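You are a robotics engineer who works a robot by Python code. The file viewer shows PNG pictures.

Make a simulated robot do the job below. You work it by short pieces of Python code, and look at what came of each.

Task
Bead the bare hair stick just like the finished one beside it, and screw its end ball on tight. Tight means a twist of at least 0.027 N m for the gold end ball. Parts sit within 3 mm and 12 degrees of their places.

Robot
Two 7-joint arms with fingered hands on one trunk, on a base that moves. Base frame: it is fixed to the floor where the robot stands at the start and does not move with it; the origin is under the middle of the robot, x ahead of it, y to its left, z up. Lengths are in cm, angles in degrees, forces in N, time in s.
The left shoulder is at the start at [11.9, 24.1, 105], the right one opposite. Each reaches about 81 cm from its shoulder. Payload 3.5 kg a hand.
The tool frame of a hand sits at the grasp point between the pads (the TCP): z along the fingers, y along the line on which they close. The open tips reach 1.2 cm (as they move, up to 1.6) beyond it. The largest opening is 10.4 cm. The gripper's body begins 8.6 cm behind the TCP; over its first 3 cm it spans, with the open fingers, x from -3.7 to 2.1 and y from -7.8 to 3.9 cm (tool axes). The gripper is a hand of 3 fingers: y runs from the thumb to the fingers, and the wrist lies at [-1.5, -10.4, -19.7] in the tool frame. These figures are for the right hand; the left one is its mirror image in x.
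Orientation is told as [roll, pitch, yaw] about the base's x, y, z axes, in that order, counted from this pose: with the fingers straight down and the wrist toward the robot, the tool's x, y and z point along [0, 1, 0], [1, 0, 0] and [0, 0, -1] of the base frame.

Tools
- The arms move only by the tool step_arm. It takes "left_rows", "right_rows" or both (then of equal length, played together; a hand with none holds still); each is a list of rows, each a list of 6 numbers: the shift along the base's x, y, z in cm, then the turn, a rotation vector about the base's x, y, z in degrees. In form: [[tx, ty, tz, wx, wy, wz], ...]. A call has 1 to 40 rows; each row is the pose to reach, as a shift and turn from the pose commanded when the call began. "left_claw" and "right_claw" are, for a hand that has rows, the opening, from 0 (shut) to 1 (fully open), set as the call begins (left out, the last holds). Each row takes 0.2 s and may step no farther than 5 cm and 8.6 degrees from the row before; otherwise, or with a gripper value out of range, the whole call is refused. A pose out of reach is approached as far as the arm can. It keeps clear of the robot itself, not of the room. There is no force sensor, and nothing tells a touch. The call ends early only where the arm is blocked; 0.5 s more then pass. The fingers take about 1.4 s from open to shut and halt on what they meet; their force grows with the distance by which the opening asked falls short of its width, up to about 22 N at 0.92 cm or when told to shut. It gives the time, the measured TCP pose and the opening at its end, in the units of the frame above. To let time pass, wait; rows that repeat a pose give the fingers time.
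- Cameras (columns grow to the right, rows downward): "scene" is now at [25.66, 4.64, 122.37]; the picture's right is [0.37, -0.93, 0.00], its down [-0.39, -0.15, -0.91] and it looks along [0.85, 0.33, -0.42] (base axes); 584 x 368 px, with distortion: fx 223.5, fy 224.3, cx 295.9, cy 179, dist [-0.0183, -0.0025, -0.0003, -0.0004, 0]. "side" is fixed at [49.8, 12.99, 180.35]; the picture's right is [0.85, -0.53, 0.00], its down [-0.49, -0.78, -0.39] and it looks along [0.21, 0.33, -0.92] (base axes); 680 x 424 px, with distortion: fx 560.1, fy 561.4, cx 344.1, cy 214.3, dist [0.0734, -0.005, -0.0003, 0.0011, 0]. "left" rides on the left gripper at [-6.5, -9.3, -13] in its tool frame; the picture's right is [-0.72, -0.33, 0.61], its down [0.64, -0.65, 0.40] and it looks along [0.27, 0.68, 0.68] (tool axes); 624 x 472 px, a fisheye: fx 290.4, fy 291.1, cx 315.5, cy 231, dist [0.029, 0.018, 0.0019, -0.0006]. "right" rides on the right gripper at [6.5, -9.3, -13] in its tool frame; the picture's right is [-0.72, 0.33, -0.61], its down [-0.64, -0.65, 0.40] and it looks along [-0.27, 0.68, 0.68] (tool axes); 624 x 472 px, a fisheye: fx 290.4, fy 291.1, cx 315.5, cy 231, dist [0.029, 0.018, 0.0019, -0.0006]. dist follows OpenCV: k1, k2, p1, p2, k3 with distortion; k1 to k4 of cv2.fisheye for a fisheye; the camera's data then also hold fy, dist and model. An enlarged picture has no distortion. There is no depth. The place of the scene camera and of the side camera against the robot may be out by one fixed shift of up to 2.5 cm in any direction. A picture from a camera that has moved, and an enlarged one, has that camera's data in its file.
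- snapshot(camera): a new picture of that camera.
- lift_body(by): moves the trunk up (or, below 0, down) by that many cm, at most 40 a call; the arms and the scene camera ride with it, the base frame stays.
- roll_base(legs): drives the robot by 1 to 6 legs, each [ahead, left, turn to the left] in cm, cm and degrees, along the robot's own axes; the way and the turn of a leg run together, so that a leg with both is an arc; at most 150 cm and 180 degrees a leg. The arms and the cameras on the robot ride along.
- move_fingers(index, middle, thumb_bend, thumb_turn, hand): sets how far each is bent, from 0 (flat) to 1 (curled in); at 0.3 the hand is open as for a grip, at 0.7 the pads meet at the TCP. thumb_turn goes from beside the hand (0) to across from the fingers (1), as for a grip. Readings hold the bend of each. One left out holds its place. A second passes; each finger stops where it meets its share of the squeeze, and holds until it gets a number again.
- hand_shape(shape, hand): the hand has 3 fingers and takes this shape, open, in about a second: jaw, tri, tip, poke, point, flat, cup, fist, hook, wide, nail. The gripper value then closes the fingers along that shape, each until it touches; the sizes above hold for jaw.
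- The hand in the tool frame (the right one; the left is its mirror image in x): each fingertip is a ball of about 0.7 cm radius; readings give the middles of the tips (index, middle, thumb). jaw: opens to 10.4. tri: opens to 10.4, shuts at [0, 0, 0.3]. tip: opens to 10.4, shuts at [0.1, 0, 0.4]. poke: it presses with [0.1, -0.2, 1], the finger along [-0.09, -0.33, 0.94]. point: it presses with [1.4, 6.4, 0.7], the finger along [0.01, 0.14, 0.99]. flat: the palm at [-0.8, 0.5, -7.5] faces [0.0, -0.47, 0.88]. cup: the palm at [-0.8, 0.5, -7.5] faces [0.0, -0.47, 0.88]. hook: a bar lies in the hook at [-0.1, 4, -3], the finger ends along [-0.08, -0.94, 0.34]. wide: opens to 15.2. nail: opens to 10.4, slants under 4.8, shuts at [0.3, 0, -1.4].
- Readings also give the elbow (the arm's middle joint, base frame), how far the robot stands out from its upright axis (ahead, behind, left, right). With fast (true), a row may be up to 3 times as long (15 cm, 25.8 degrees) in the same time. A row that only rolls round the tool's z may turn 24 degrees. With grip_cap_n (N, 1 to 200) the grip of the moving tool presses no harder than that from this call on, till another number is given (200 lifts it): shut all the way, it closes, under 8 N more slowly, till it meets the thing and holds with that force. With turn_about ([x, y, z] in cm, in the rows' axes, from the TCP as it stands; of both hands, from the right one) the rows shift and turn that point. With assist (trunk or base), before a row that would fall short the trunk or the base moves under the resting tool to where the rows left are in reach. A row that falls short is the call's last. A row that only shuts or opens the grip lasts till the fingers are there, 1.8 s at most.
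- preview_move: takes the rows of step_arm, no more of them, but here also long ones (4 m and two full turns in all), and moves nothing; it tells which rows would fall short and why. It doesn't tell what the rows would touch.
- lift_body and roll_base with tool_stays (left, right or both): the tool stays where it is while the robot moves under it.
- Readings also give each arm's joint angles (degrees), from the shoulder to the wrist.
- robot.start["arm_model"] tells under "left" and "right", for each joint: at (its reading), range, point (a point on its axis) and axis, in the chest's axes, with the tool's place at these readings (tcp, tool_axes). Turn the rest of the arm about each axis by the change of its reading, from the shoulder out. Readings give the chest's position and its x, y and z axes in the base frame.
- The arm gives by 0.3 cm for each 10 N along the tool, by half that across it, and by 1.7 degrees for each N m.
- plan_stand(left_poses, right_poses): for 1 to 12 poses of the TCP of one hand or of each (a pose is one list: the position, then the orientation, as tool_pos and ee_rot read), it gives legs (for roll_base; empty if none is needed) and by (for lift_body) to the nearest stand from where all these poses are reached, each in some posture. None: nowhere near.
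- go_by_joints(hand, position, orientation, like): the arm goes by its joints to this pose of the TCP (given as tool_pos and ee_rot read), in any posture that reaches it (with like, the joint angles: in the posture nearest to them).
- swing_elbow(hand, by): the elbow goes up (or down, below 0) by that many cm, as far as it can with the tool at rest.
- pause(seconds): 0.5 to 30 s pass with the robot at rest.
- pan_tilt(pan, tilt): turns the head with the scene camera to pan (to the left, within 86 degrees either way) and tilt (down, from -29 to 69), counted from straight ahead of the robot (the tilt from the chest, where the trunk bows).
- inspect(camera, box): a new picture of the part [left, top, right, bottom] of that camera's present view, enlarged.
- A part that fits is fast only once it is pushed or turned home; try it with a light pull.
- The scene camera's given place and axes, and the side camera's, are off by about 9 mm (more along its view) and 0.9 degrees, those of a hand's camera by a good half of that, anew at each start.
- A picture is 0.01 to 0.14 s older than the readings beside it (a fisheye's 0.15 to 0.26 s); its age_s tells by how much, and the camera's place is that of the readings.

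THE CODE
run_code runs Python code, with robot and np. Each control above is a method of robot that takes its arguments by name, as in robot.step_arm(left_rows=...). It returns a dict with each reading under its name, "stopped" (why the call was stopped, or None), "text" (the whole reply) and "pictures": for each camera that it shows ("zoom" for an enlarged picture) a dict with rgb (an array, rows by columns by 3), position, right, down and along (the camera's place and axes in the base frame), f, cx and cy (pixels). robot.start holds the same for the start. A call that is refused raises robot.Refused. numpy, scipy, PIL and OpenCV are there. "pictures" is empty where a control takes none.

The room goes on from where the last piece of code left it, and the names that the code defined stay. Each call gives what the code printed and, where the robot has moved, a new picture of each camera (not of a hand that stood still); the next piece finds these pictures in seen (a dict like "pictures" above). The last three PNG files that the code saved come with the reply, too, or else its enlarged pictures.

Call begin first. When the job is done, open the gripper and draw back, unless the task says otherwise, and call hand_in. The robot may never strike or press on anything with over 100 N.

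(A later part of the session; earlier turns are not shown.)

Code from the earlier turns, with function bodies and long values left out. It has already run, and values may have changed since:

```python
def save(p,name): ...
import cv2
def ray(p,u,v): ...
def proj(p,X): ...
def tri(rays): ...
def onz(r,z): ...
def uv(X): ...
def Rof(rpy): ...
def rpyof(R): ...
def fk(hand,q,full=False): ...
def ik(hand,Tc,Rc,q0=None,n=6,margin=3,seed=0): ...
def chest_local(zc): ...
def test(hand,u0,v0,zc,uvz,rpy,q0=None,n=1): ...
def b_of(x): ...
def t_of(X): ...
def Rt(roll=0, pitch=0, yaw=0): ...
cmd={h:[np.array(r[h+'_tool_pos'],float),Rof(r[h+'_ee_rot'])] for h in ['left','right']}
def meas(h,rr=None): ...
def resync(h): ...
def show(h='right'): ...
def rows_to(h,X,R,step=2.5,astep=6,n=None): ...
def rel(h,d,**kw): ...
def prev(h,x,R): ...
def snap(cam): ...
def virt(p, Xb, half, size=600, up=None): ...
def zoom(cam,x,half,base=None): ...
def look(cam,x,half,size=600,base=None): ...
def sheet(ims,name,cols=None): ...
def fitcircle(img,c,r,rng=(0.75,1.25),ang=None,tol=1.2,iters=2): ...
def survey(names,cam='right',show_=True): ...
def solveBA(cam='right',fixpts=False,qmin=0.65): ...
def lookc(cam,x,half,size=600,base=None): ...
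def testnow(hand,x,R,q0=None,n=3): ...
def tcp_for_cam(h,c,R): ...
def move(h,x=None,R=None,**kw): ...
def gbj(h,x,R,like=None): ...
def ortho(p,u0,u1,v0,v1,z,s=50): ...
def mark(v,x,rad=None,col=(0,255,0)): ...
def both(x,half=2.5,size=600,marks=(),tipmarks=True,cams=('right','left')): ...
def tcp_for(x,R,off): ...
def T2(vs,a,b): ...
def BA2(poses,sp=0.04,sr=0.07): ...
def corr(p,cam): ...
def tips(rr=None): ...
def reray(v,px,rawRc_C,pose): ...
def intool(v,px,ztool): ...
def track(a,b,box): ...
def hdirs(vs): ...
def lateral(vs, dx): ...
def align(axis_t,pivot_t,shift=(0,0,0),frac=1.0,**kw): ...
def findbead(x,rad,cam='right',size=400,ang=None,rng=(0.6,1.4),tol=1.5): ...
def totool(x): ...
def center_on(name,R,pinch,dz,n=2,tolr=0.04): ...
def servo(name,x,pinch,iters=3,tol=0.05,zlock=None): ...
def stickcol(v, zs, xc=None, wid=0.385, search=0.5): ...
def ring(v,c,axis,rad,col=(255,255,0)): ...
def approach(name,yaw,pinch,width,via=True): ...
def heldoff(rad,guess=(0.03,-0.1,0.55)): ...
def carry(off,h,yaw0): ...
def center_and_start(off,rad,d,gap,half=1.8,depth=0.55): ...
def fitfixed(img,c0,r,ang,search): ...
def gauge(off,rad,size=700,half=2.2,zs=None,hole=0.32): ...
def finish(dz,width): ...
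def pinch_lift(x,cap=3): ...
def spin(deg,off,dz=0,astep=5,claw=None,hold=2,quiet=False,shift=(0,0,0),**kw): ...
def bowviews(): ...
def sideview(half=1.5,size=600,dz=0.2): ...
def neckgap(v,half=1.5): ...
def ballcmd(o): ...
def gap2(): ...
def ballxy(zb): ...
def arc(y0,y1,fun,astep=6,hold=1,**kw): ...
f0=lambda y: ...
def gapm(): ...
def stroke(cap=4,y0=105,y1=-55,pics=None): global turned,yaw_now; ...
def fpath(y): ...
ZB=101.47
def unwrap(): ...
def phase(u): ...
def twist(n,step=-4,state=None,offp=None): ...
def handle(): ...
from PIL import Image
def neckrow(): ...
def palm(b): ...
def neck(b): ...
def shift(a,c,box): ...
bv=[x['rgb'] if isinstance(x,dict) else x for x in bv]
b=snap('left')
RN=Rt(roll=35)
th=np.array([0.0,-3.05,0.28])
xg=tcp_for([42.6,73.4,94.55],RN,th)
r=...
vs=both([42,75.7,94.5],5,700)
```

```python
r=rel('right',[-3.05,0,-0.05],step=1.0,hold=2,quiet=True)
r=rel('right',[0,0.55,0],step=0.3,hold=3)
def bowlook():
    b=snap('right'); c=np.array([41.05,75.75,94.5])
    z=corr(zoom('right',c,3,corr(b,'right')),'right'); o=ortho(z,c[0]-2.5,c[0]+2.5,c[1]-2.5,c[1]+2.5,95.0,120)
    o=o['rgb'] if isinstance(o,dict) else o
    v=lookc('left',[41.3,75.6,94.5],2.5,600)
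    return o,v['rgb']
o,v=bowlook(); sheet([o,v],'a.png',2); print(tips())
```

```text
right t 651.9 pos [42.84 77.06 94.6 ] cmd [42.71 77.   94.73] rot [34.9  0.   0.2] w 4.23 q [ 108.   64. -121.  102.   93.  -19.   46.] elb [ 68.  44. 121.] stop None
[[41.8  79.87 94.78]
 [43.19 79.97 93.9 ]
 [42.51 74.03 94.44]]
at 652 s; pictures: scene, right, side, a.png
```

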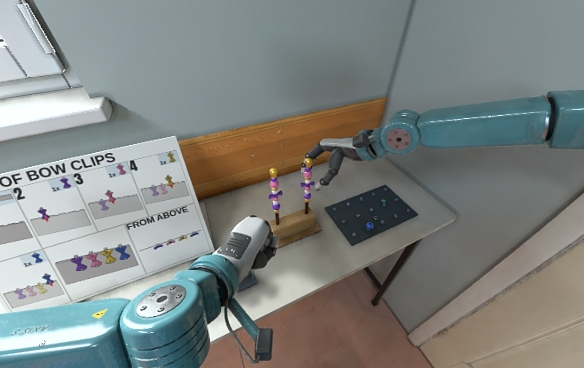

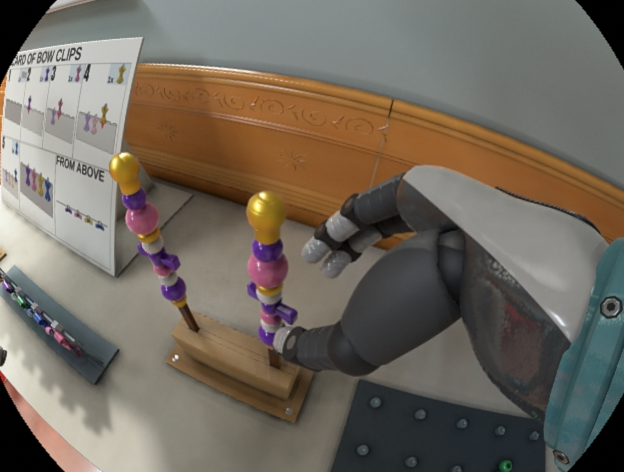

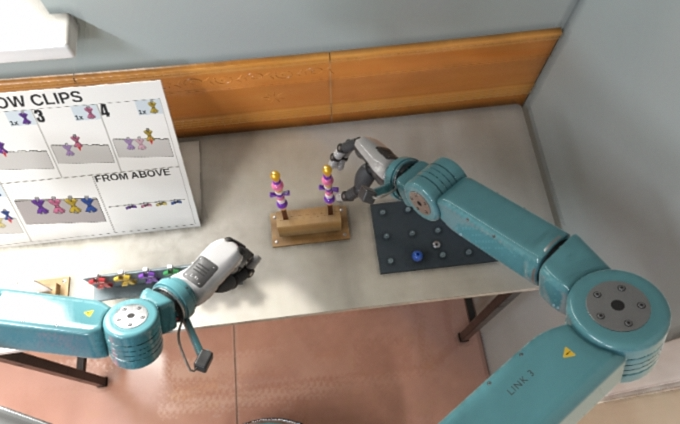

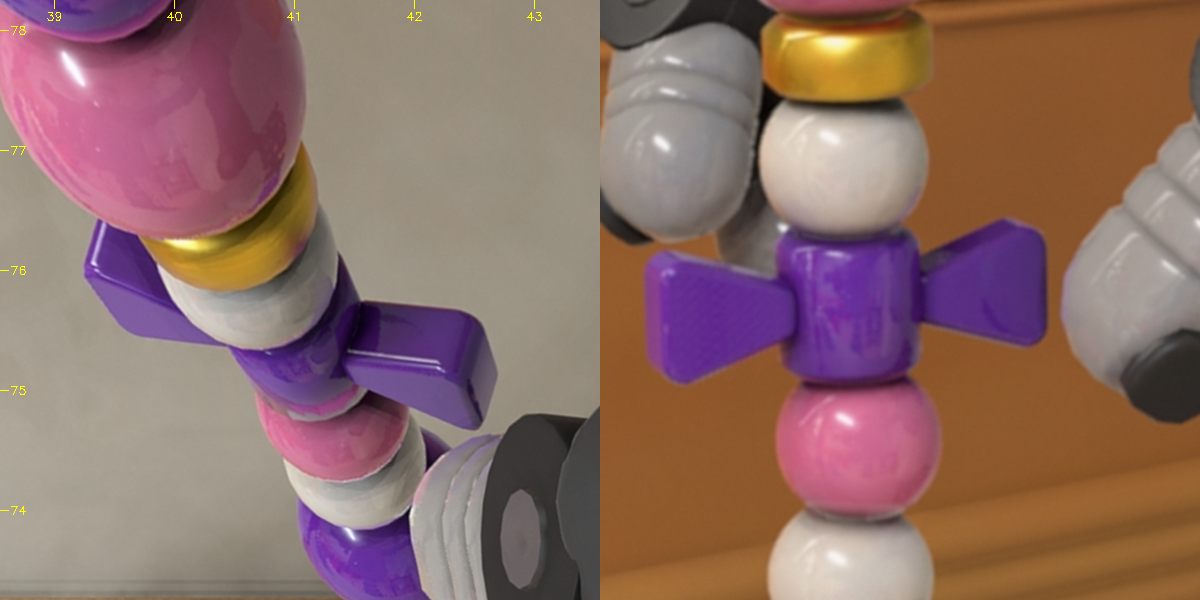

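```python
ims=[]
for d in ([-0.3,0.2,0.05],[0,0.15,0],[0,0.12,0]):
    r=rel('right',d,step=0.08,hold=3,quiet=True)
    o,v=bowlook(); ims+=[(o,v)]
sheet([i[0] for i in ims]+[i[1] for i in ims],'a.png',3); print(tips())
```

```text
[[41.5  80.34 94.83]
 [42.89 80.44 93.95]
 [42.21 74.5  94.49]]
at 656 s; pictures: scene, right, side, a.png
```

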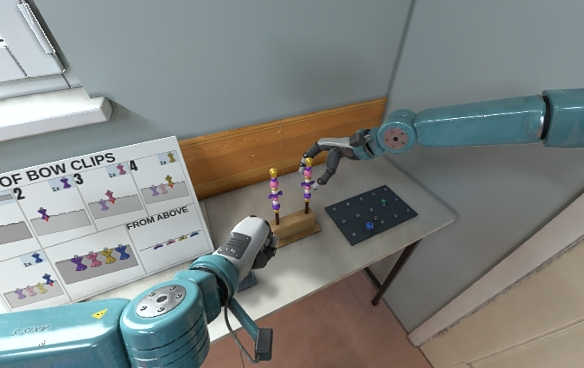

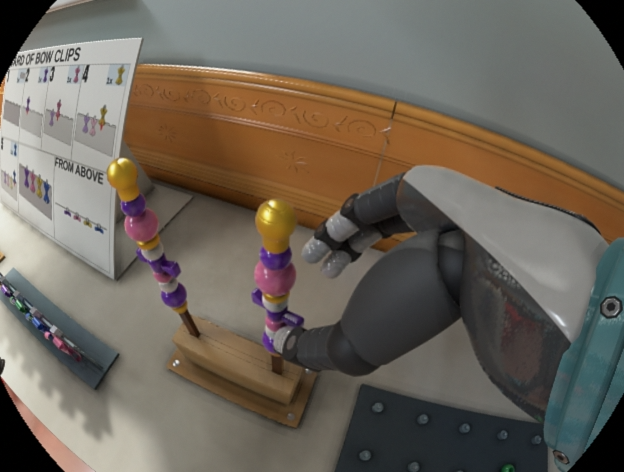

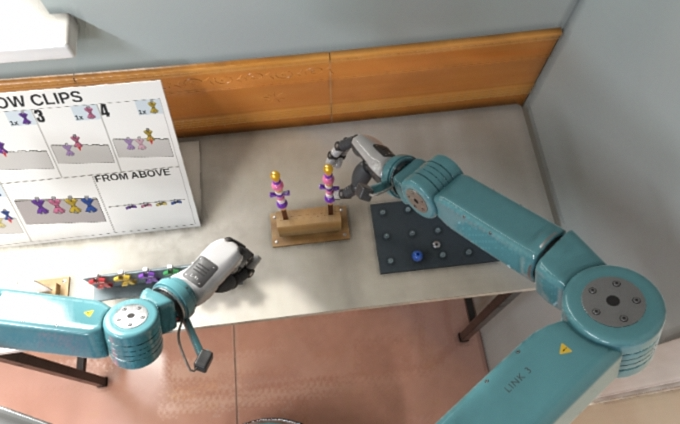

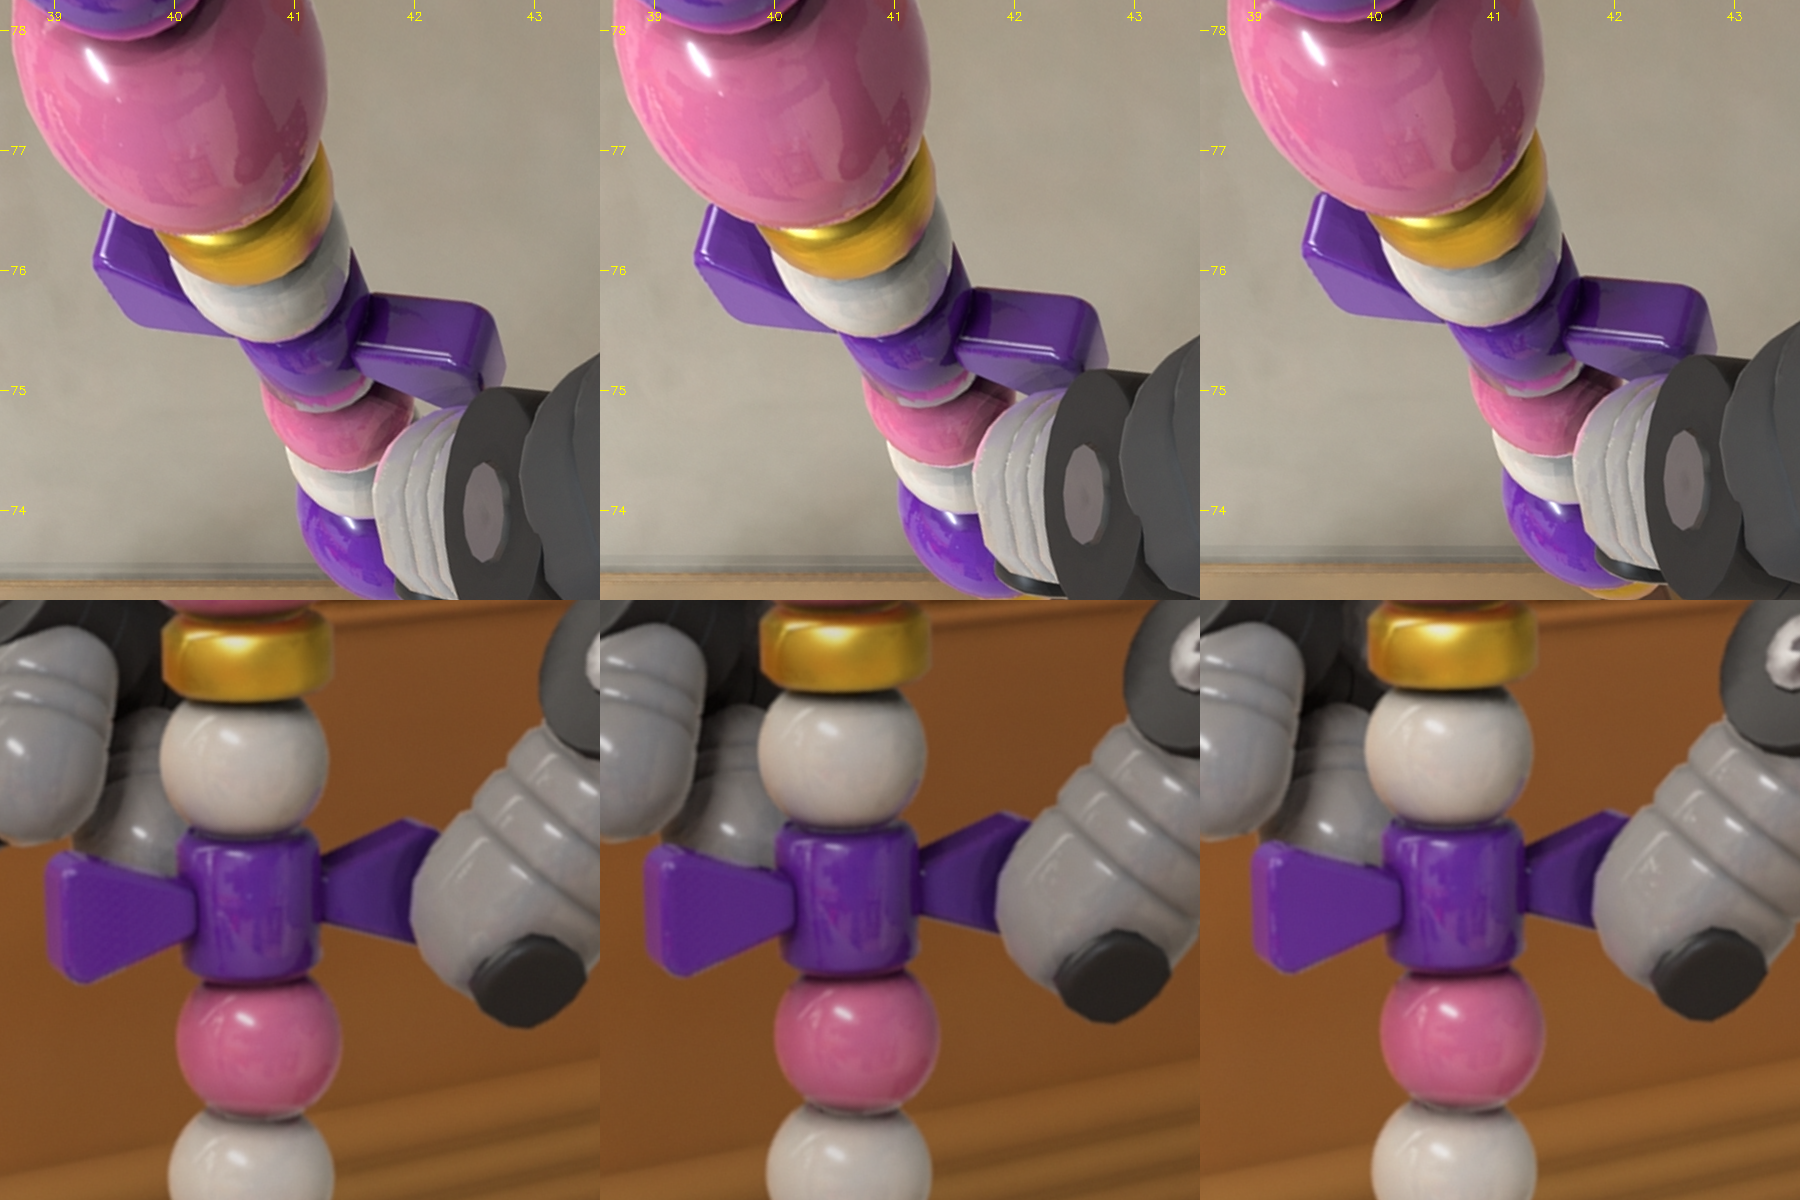

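```python
ims=[]
for d in ([0,0.12,0],[0,0.12,0],[0,0.1,0]):
    r=rel('right',d,step=0.06,hold=3,quiet=True)
    o,v=bowlook(); ims+=[(o,v)]
sheet([i[0] for i in ims]+[i[1] for i in ims],'a.png',3); print(tips())
```

```text
[[41.5  80.68 94.83]
 [42.89 80.78 93.95]
 [42.21 74.84 94.49]]
at 659 s; pictures: scene, right, side, a.png
```

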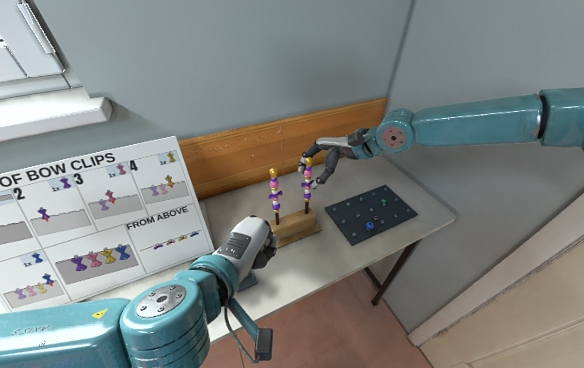

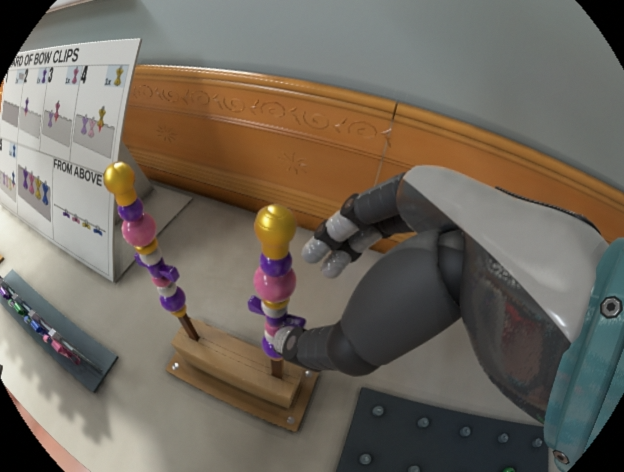

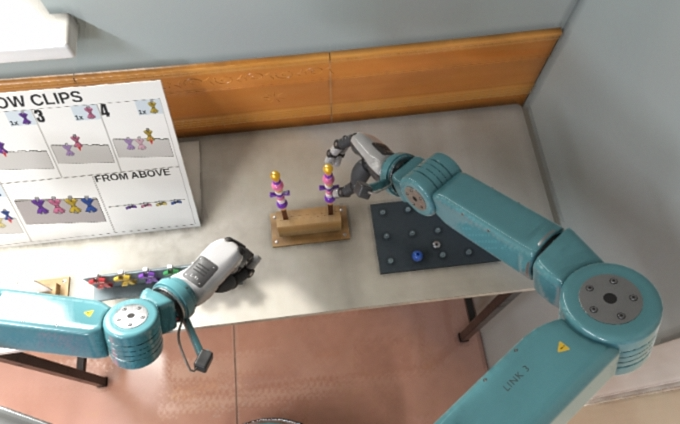

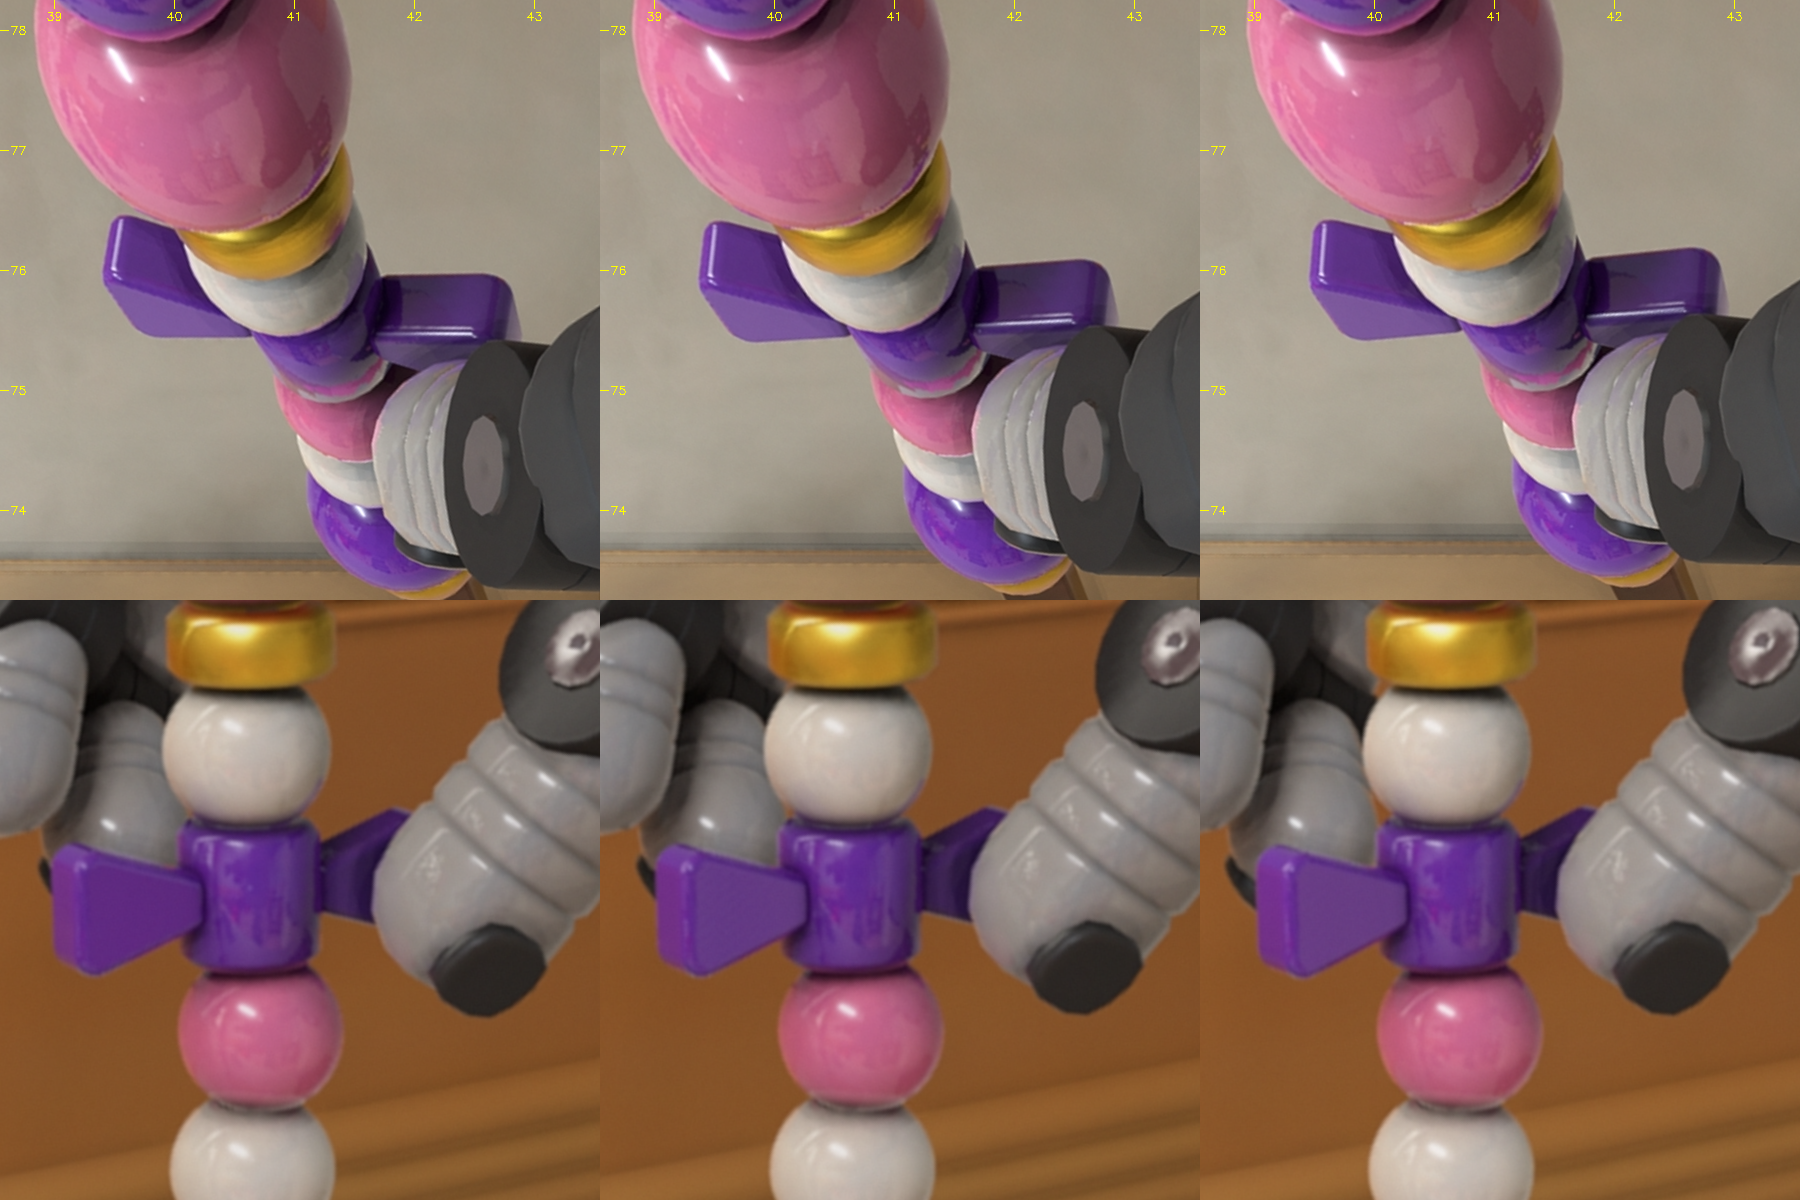

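```python
r=rel('right',[0,-1.0,0],step=0.5,hold=1,quiet=True)
r=rel('right',[4,0,0],step=1.5,hold=1,quiet=True)
r=rel('right',[1,1,11],hold=1,quiet=True)
r=move('right',[41.2,75.75,106.5],Rt(yaw=40),claw=3.0/10.4,hold=2,quiet=True)
r=move('right',[41.2,75.75,103.5],Rt(yaw=40),step=1.0,hold=2,quiet=True)
p,v=ballxy(ZB); print(p)
r=move('right',[41.2,75.75,101.68],Rt(yaw=40),step=0.6,hold=3)
p,v=ballxy(ZB); print(p,totool(p) if totool.__code__.co_argcount==1 else '')
g=gapm(); a=handle(); print(g[:2],a[:3])
u=unwrap(); print(phase(u))
vs=both([41.05,75.75,101.3],2.5,600)
sheet([v['rgb'] for v in vs],'a.png',2); print(r['right_fingertips'])
```

```text
[ 41.16  75.65 101.47]
right t 667.4 pos [ 41.22  75.77 101.45] cmd [ 41.2   75.75 101.68] rot [ 0.3  0.1 40. ] w 2.94 q [ 110.   58. -106.  102.   93.  -48.    5.] elb [ 66.  47. 124.] stop None
[ 41.01  75.82 101.47] [0.1  0.17 0.21]
(np.float64(0.26), 311) (189, 68, 238)
(np.float64(2.3576995433466825), np.float64(0.9791543826597153))
[[0.8, 2.19, 0.39], [-0.9, 2.19, 0.43], [-0.01, -2.31, 0.28]]
at 667 s; pictures: scene, right, side, a.png
```

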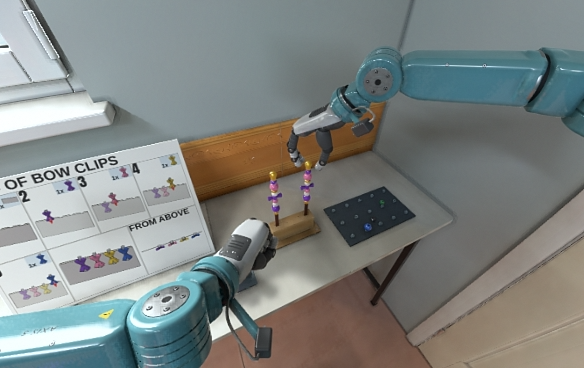

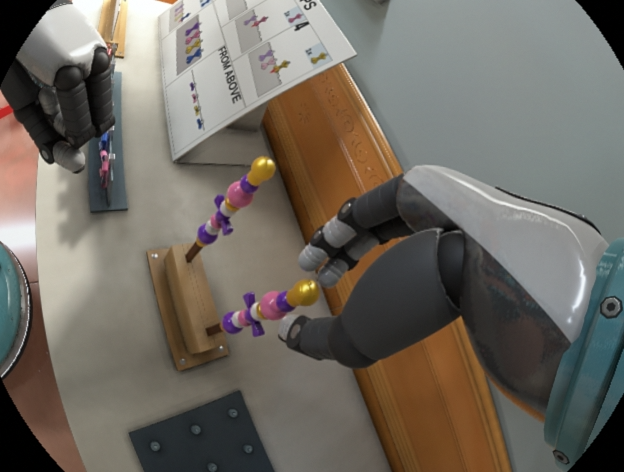

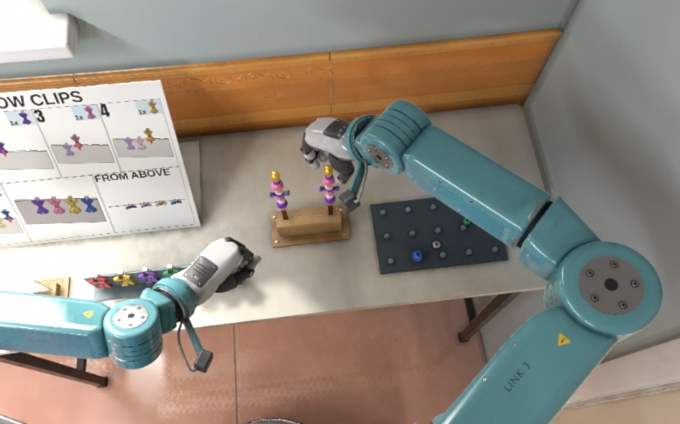

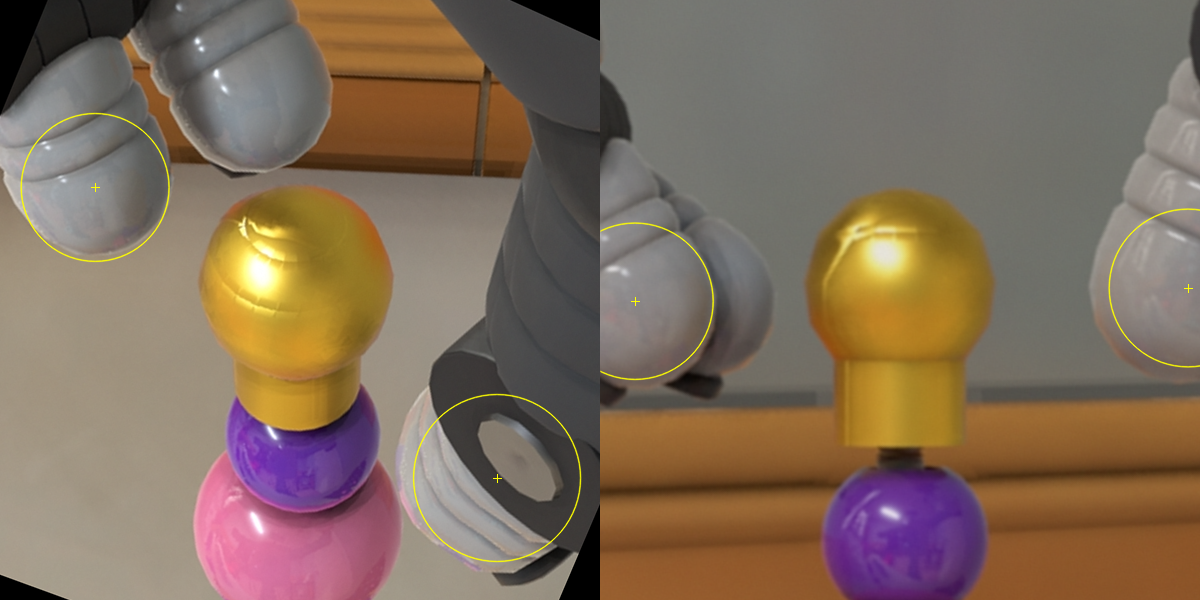

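```python
ims=[]
r=rel('right',[0,0,0.05],claw=0,hold=6,quiet=True,grip_cap_n=8)
g=gapm(); a=handle(); print(g[:2],a[:3],r['right_fingertips'],r['right_gripper_width'])
vs=both([41.05,75.75,101.3],2.0,600,tipmarks=False); ims+=[v['rgb'] for v in vs]
r=rel('right',[0,0,0],claw=0,hold=5,quiet=True,grip_cap_n=18)
g=gapm(); a=handle(); print(g[:2],a[:3],r['right_fingertips'],r['right_gripper_width'])
vs=both([41.05,75.75,101.3],2.0,600,tipmarks=False); ims+=[v['rgb'] for v in vs]
u=unwrap(); print(phase(u)); print(r['text'])
sheet(ims,'a.png',2)
```

```text
(np.float64(0.2633333333333333), 334) (189, 72, 235) [[0.98, 1.07, 0.37], [-0.92, 0.75, 0.4], [0.0, -1.35, 0.29]] 0.73
(np.float64(0.2633333333333333), 305) (181, 72, 235) [[0.98, 1.07, 0.37], [-1.04, 0.55, 0.28], [0.01, -1.21, 0.28]] 0.56
(np.float64(5.437890859760747), np.float64(0.9785237319073702))
t: 671.1
left_tool_pos: [51.82, 46.88, 93.01]
left_ee_rot: [0.1, -25.0, 24.3]
left_gripper_width: 9.63
left_shape: fist
left_bend: [1.0, 1.0, 0.85, 0.85]
left_fingertips: [[-0.55, -0.61, -5.73], [1.05, -0.61, -5.62], [-2.01, 1.76, -1.93]]
left_joint angles: [76.1, 21.0, -98.7, 121.3, 4.2, -64.6, 79.4]
left_elbow: [11.89, 56.3, 109.36]
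right_tool_pos: [70.19, 50.05, 101.66]
right_ee_rot: [0.2, 0.1, 104.0]
right_gripper_width: 0.56
right_shape: tri
right_bend: [0.66, 0.71, 0.67, 1.0]
right_fingertips: [[0.98, 1.07, 0.37], [-1.04, 0.55, 0.28], [0.01, -1.21, 0.28]]
right_joint angles: [110.6, 57.6, -105.4, 102.3, 93.5, -47.7, 4.6]
right_elbow: [80.01, 13.0, 123.78]
right joints allow a turn about the tool's z of: [180.0, -150.0]
trunk travel left (down, up): [-29.5, 45.9]
robot x, y, heading: [25.88, 11.45, 63.8]
stands out: [58.6, 24.0, 38.1, 55.1]
chest position: [27.93, 15.96, 120.49]
chest axes: [[0.4358, 0.8909, -0.1279], [-0.8983, 0.4394, 0.0], [0.0562, 0.1149, 0.9918]]
head pan, tilt: [-25.0, 41.9]
at 671 s; pictures: scene, right, side, a.png
```

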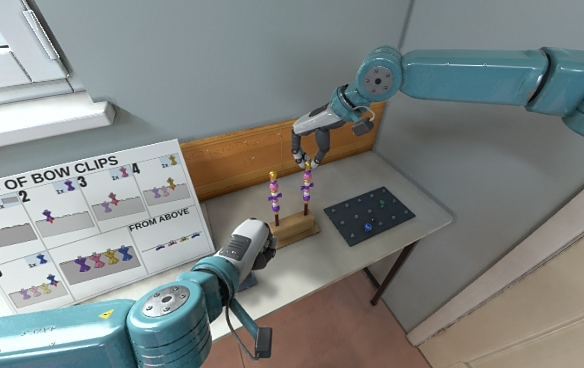

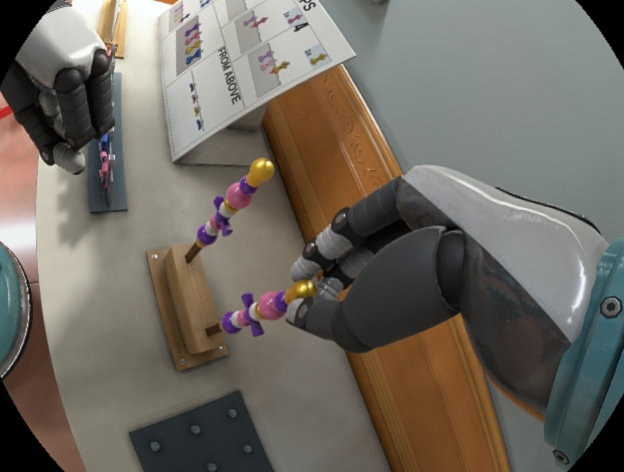

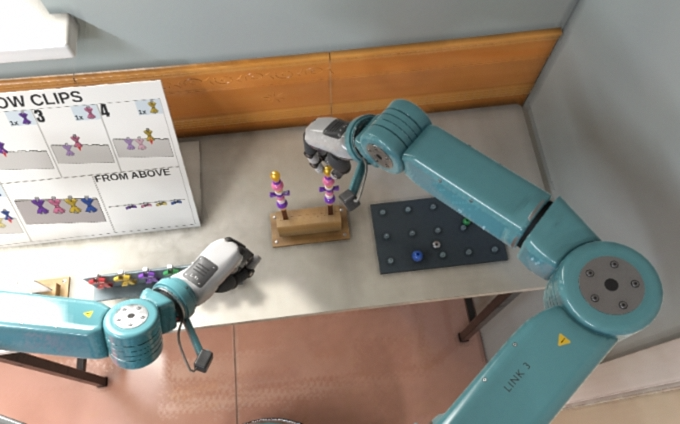

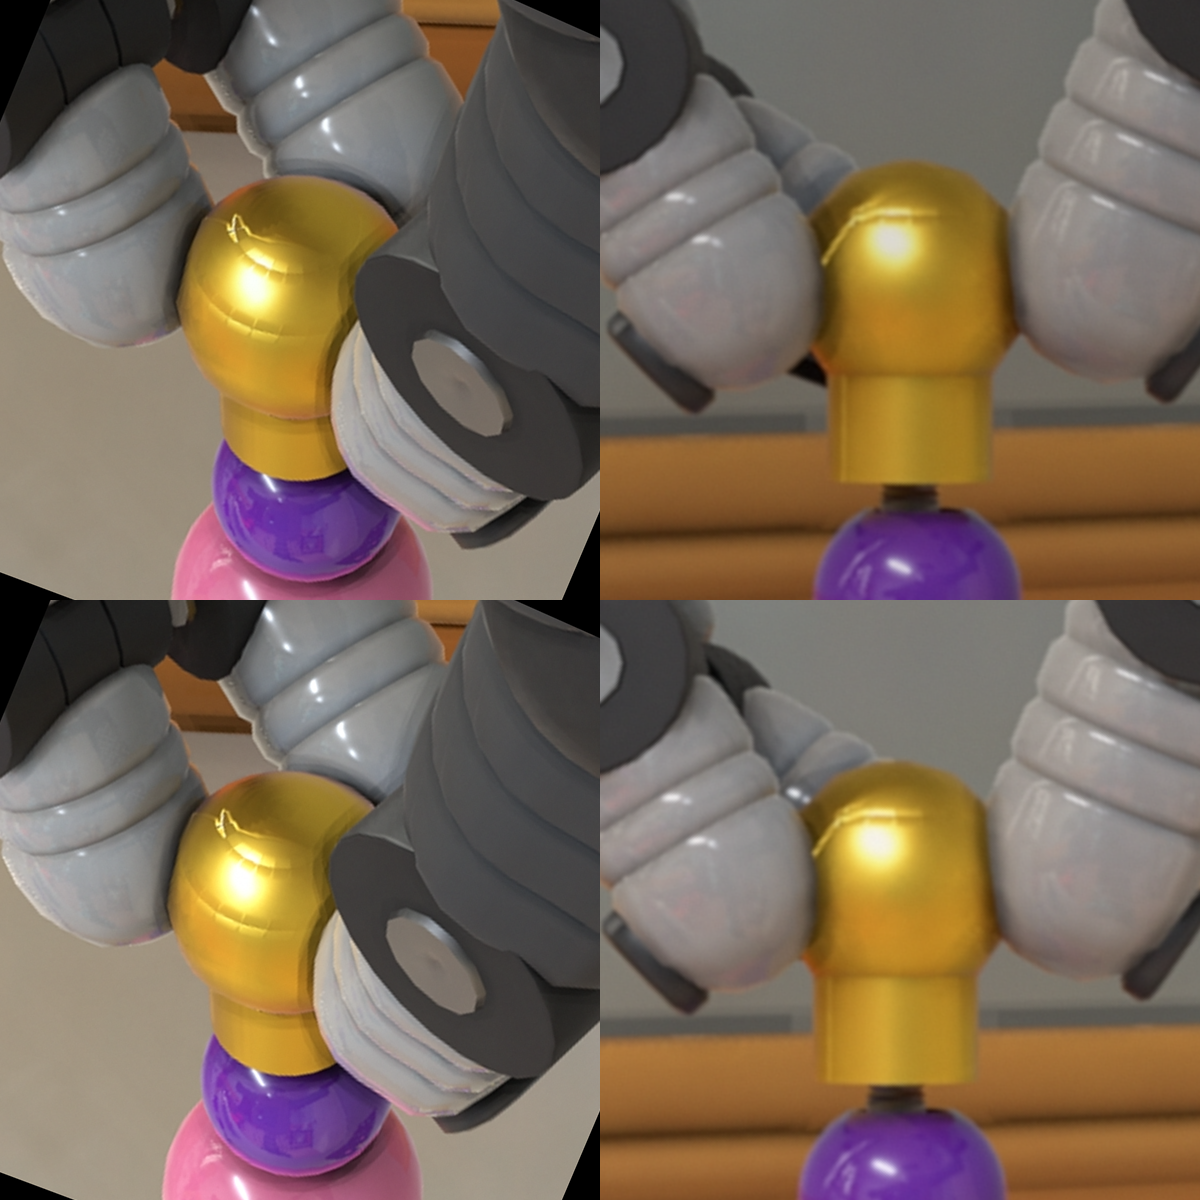

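```python
offp=np.array([0.0,-0.08,0.3])
u=unwrap(); ph0,q=phase(u); strips=[u['im'][110:190]]; ph=ph0; slip=0; hand=0
for i in range(6):
    r=spin(-4,offp,astep=2,hold=1,quiet=True)
    u=unwrap(); p2,q=phase(u); dph=(p2-ph-2+7.5)%15-7.5+2; ph=p2; slip+=dph; hand-=4
    strips.append(u['im'][110:190]); a=handle(); g=gapm()
    print('hand %d ball %.1f q %.2f'%(hand,hand+slip,q),a[:3],'%.3f'%g[0],g[1],r['right_fingertips'],r['right_gripper_width'])
    if r['stopped'] or abs(g[1]-305)>110: break
vs=both([41.05,75.75,101.3],2.0,600,tipmarks=False)
sheet([v['rgb'] for v in vs],'a.png',2)
Image.fromarray(cv2.resize(np.vstack(strips),None,fx=1.6,fy=1.6)).save('b.png')
```

```text
hand -4 ball -2.3 q 0.97 (172, 69, 237) 0.257 313 [[0.98, 1.07, 0.37], [-0.97, 0.49, 0.28], [0.02, -1.12, 0.15]] 0.65
hand -8 ball -7.0 q 0.97 (177, 62, 240) 0.260 311 [[0.81, 1.12, 0.41], [-1.0, 0.45, 0.34], [0.02, -1.12, 0.15]] 0.62
hand -12 ball -8.8 q 0.97 (178, 58, 241) 0.260 310 [[0.91, 1.13, 0.38], [-1.0, 0.45, 0.34], [-0.13, -1.0, 0.28]] 0.62
hand -16 ball -9.9 q 0.95 (180, 59, 241) 0.260 312 [[0.8, 1.06, 0.43], [-0.99, 0.51, 0.35], [-0.18, -1.18, 0.26]] 0.56
hand -20 ball -11.0 q 0.95 (183, 57, 242) 0.257 328 [[0.8, 1.06, 0.43], [-0.99, 0.51, 0.35], [-0.18, -1.18, 0.26]] 0.55
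hand -24 ball -12.7 q 0.98 (179, 57, 241) 0.257 320 [[1.0, 1.04, 0.35], [-0.9, 0.59, 0.35], [-0.11, -1.24, 0.21]] 0.49
at 677 s; pictures: scene, right, side, a.png, b.png
```

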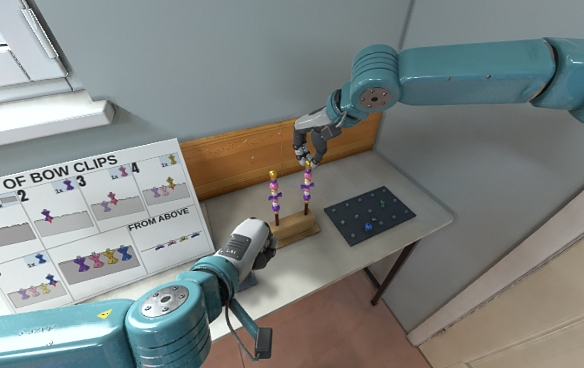

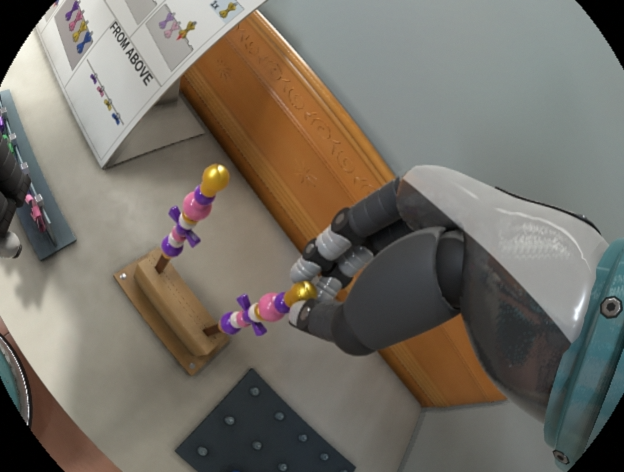

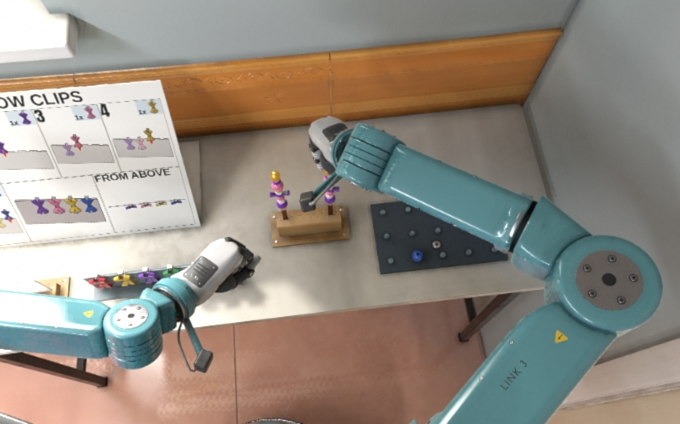

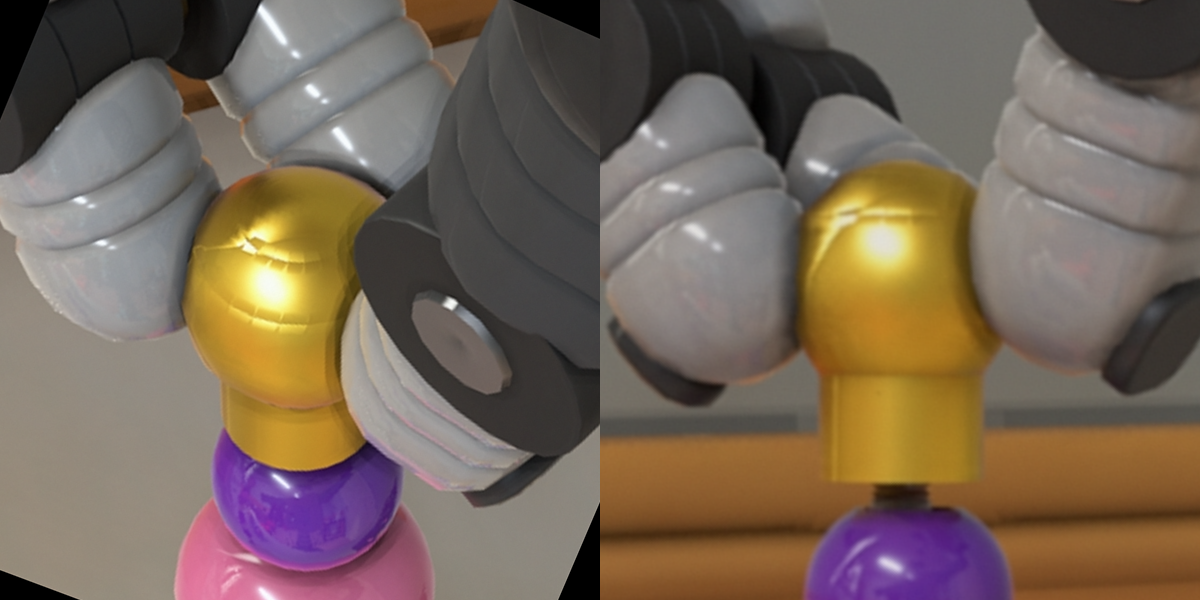

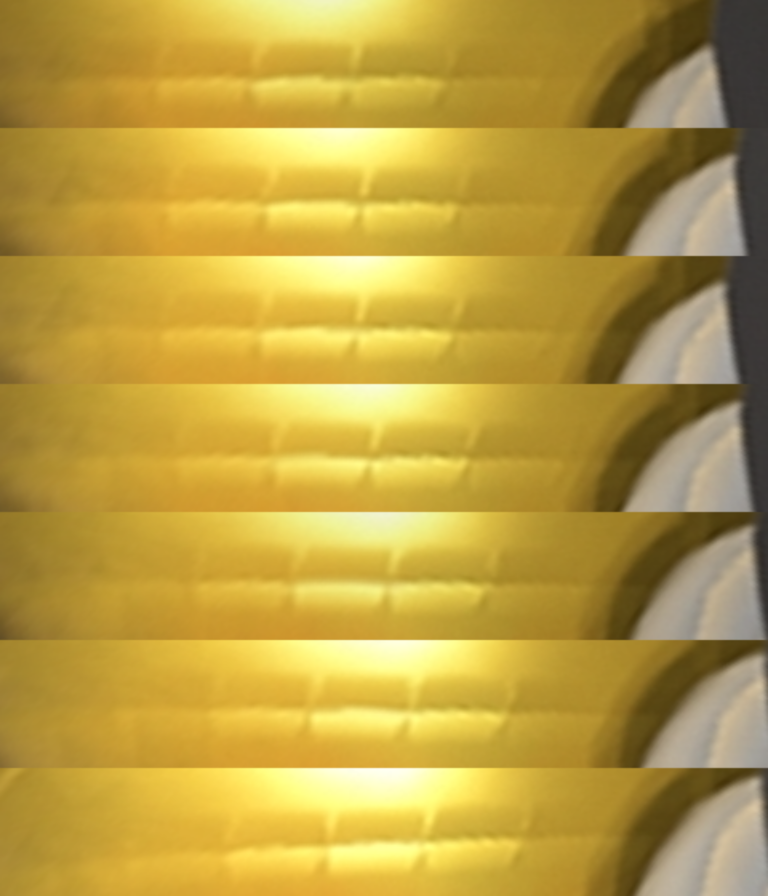

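```python
r=rel('right',[0,0,0],claw=3.2/10.4,hold=6,quiet=True)
u=unwrap(); print(phase(u)); g=gapm(); a=handle(); print(g[:2],a[:3])
r=rel('right',[0,0,5],step=1.5,hold=1,quiet=True)
r=move('right',[46,79,107],Rt(yaw=0),claw=4.5/10.4,hold=3)
bv=bowviews(); bv=[x['rgb'] if isinstance(x,dict) else x for x in bv]
b=snap('left')
vs=[lookc('left',[32.6,75.62,100.2],2.5,600,base=b),lookc('left',[41.0,75.78,100.2],2.5,600,base=b)]
sheet(bv+[v['rgb'] for v in vs],'a.png',2)
```

```text
(np.float64(7.423518620762133), np.float64(0.9807947609458301))
(np.float64(0.24333333333333335), 304) (178, 63, 240)
right t 681.8 pos [ 46.07  78.97 106.72] cmd [ 46.  79. 107.] rot [0.1 0.3 0.1] w 4.46 q [ 120.   55. -108.  102.   74.  -63.   52.] elb [ 65.  47. 127.] stop None
at 682 s; pictures: scene, right, side, a.png
```

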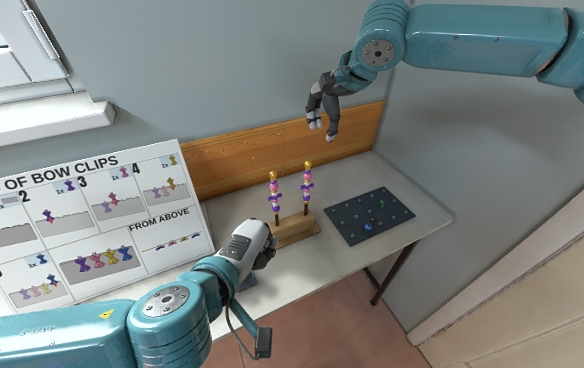

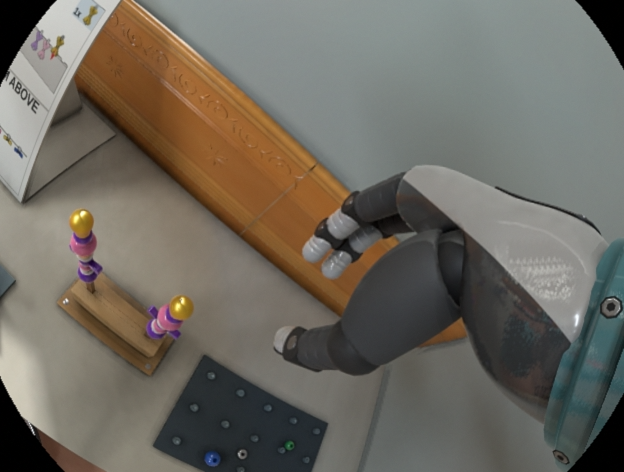

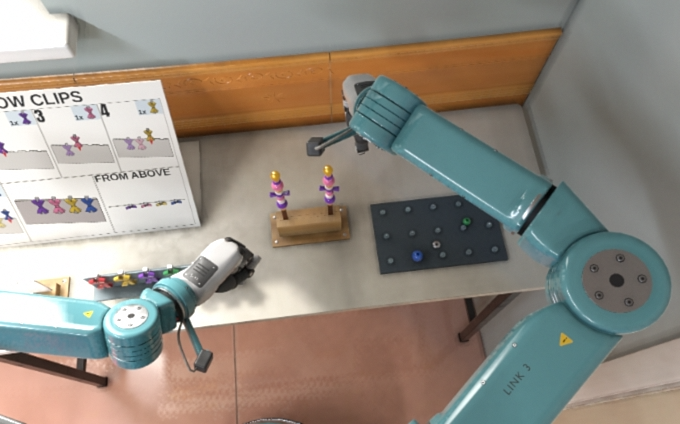

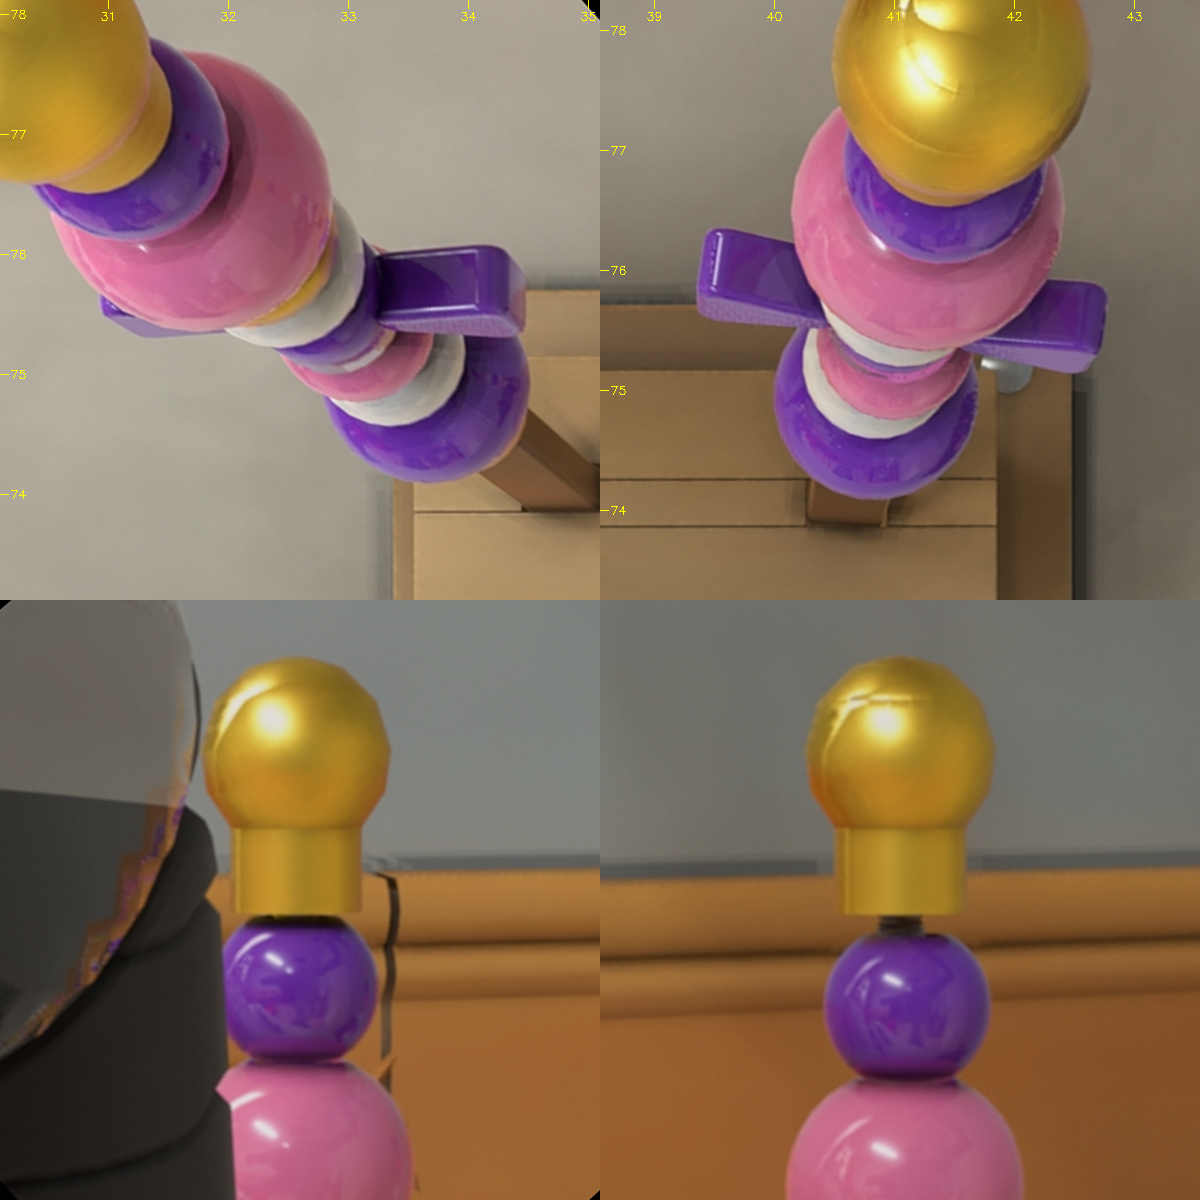

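```python
r=move('right',xg+[4,0,6],RN,hold=1,quiet=True)
r=move('right',xg+[3,0,0],RN,hold=1,quiet=True)
r=rel('right',[-3.25,0,0],step=1.0,hold=2,quiet=True)
r=rel('right',[0,0.7,0],step=0.25,hold=3,quiet=True)
ims=[bowlook()]
for d in ([0,0.3,0],[0,0.2,0]):
    r=rel('right',d,step=0.08,hold=3,quiet=True); ims.append(bowlook())
sheet([i[0] for i in ims]+[i[1] for i in ims],'a.png',3); print(tips(),t_of(cmd['right'][0]))
```

```text
[[41.55 80.54 94.94]
 [43.08 80.55 93.9 ]
 [42.36 74.6  94.47]] [42.51 77.65 94.78]
at 691 s; pictures: scene, right, side, a.png
```

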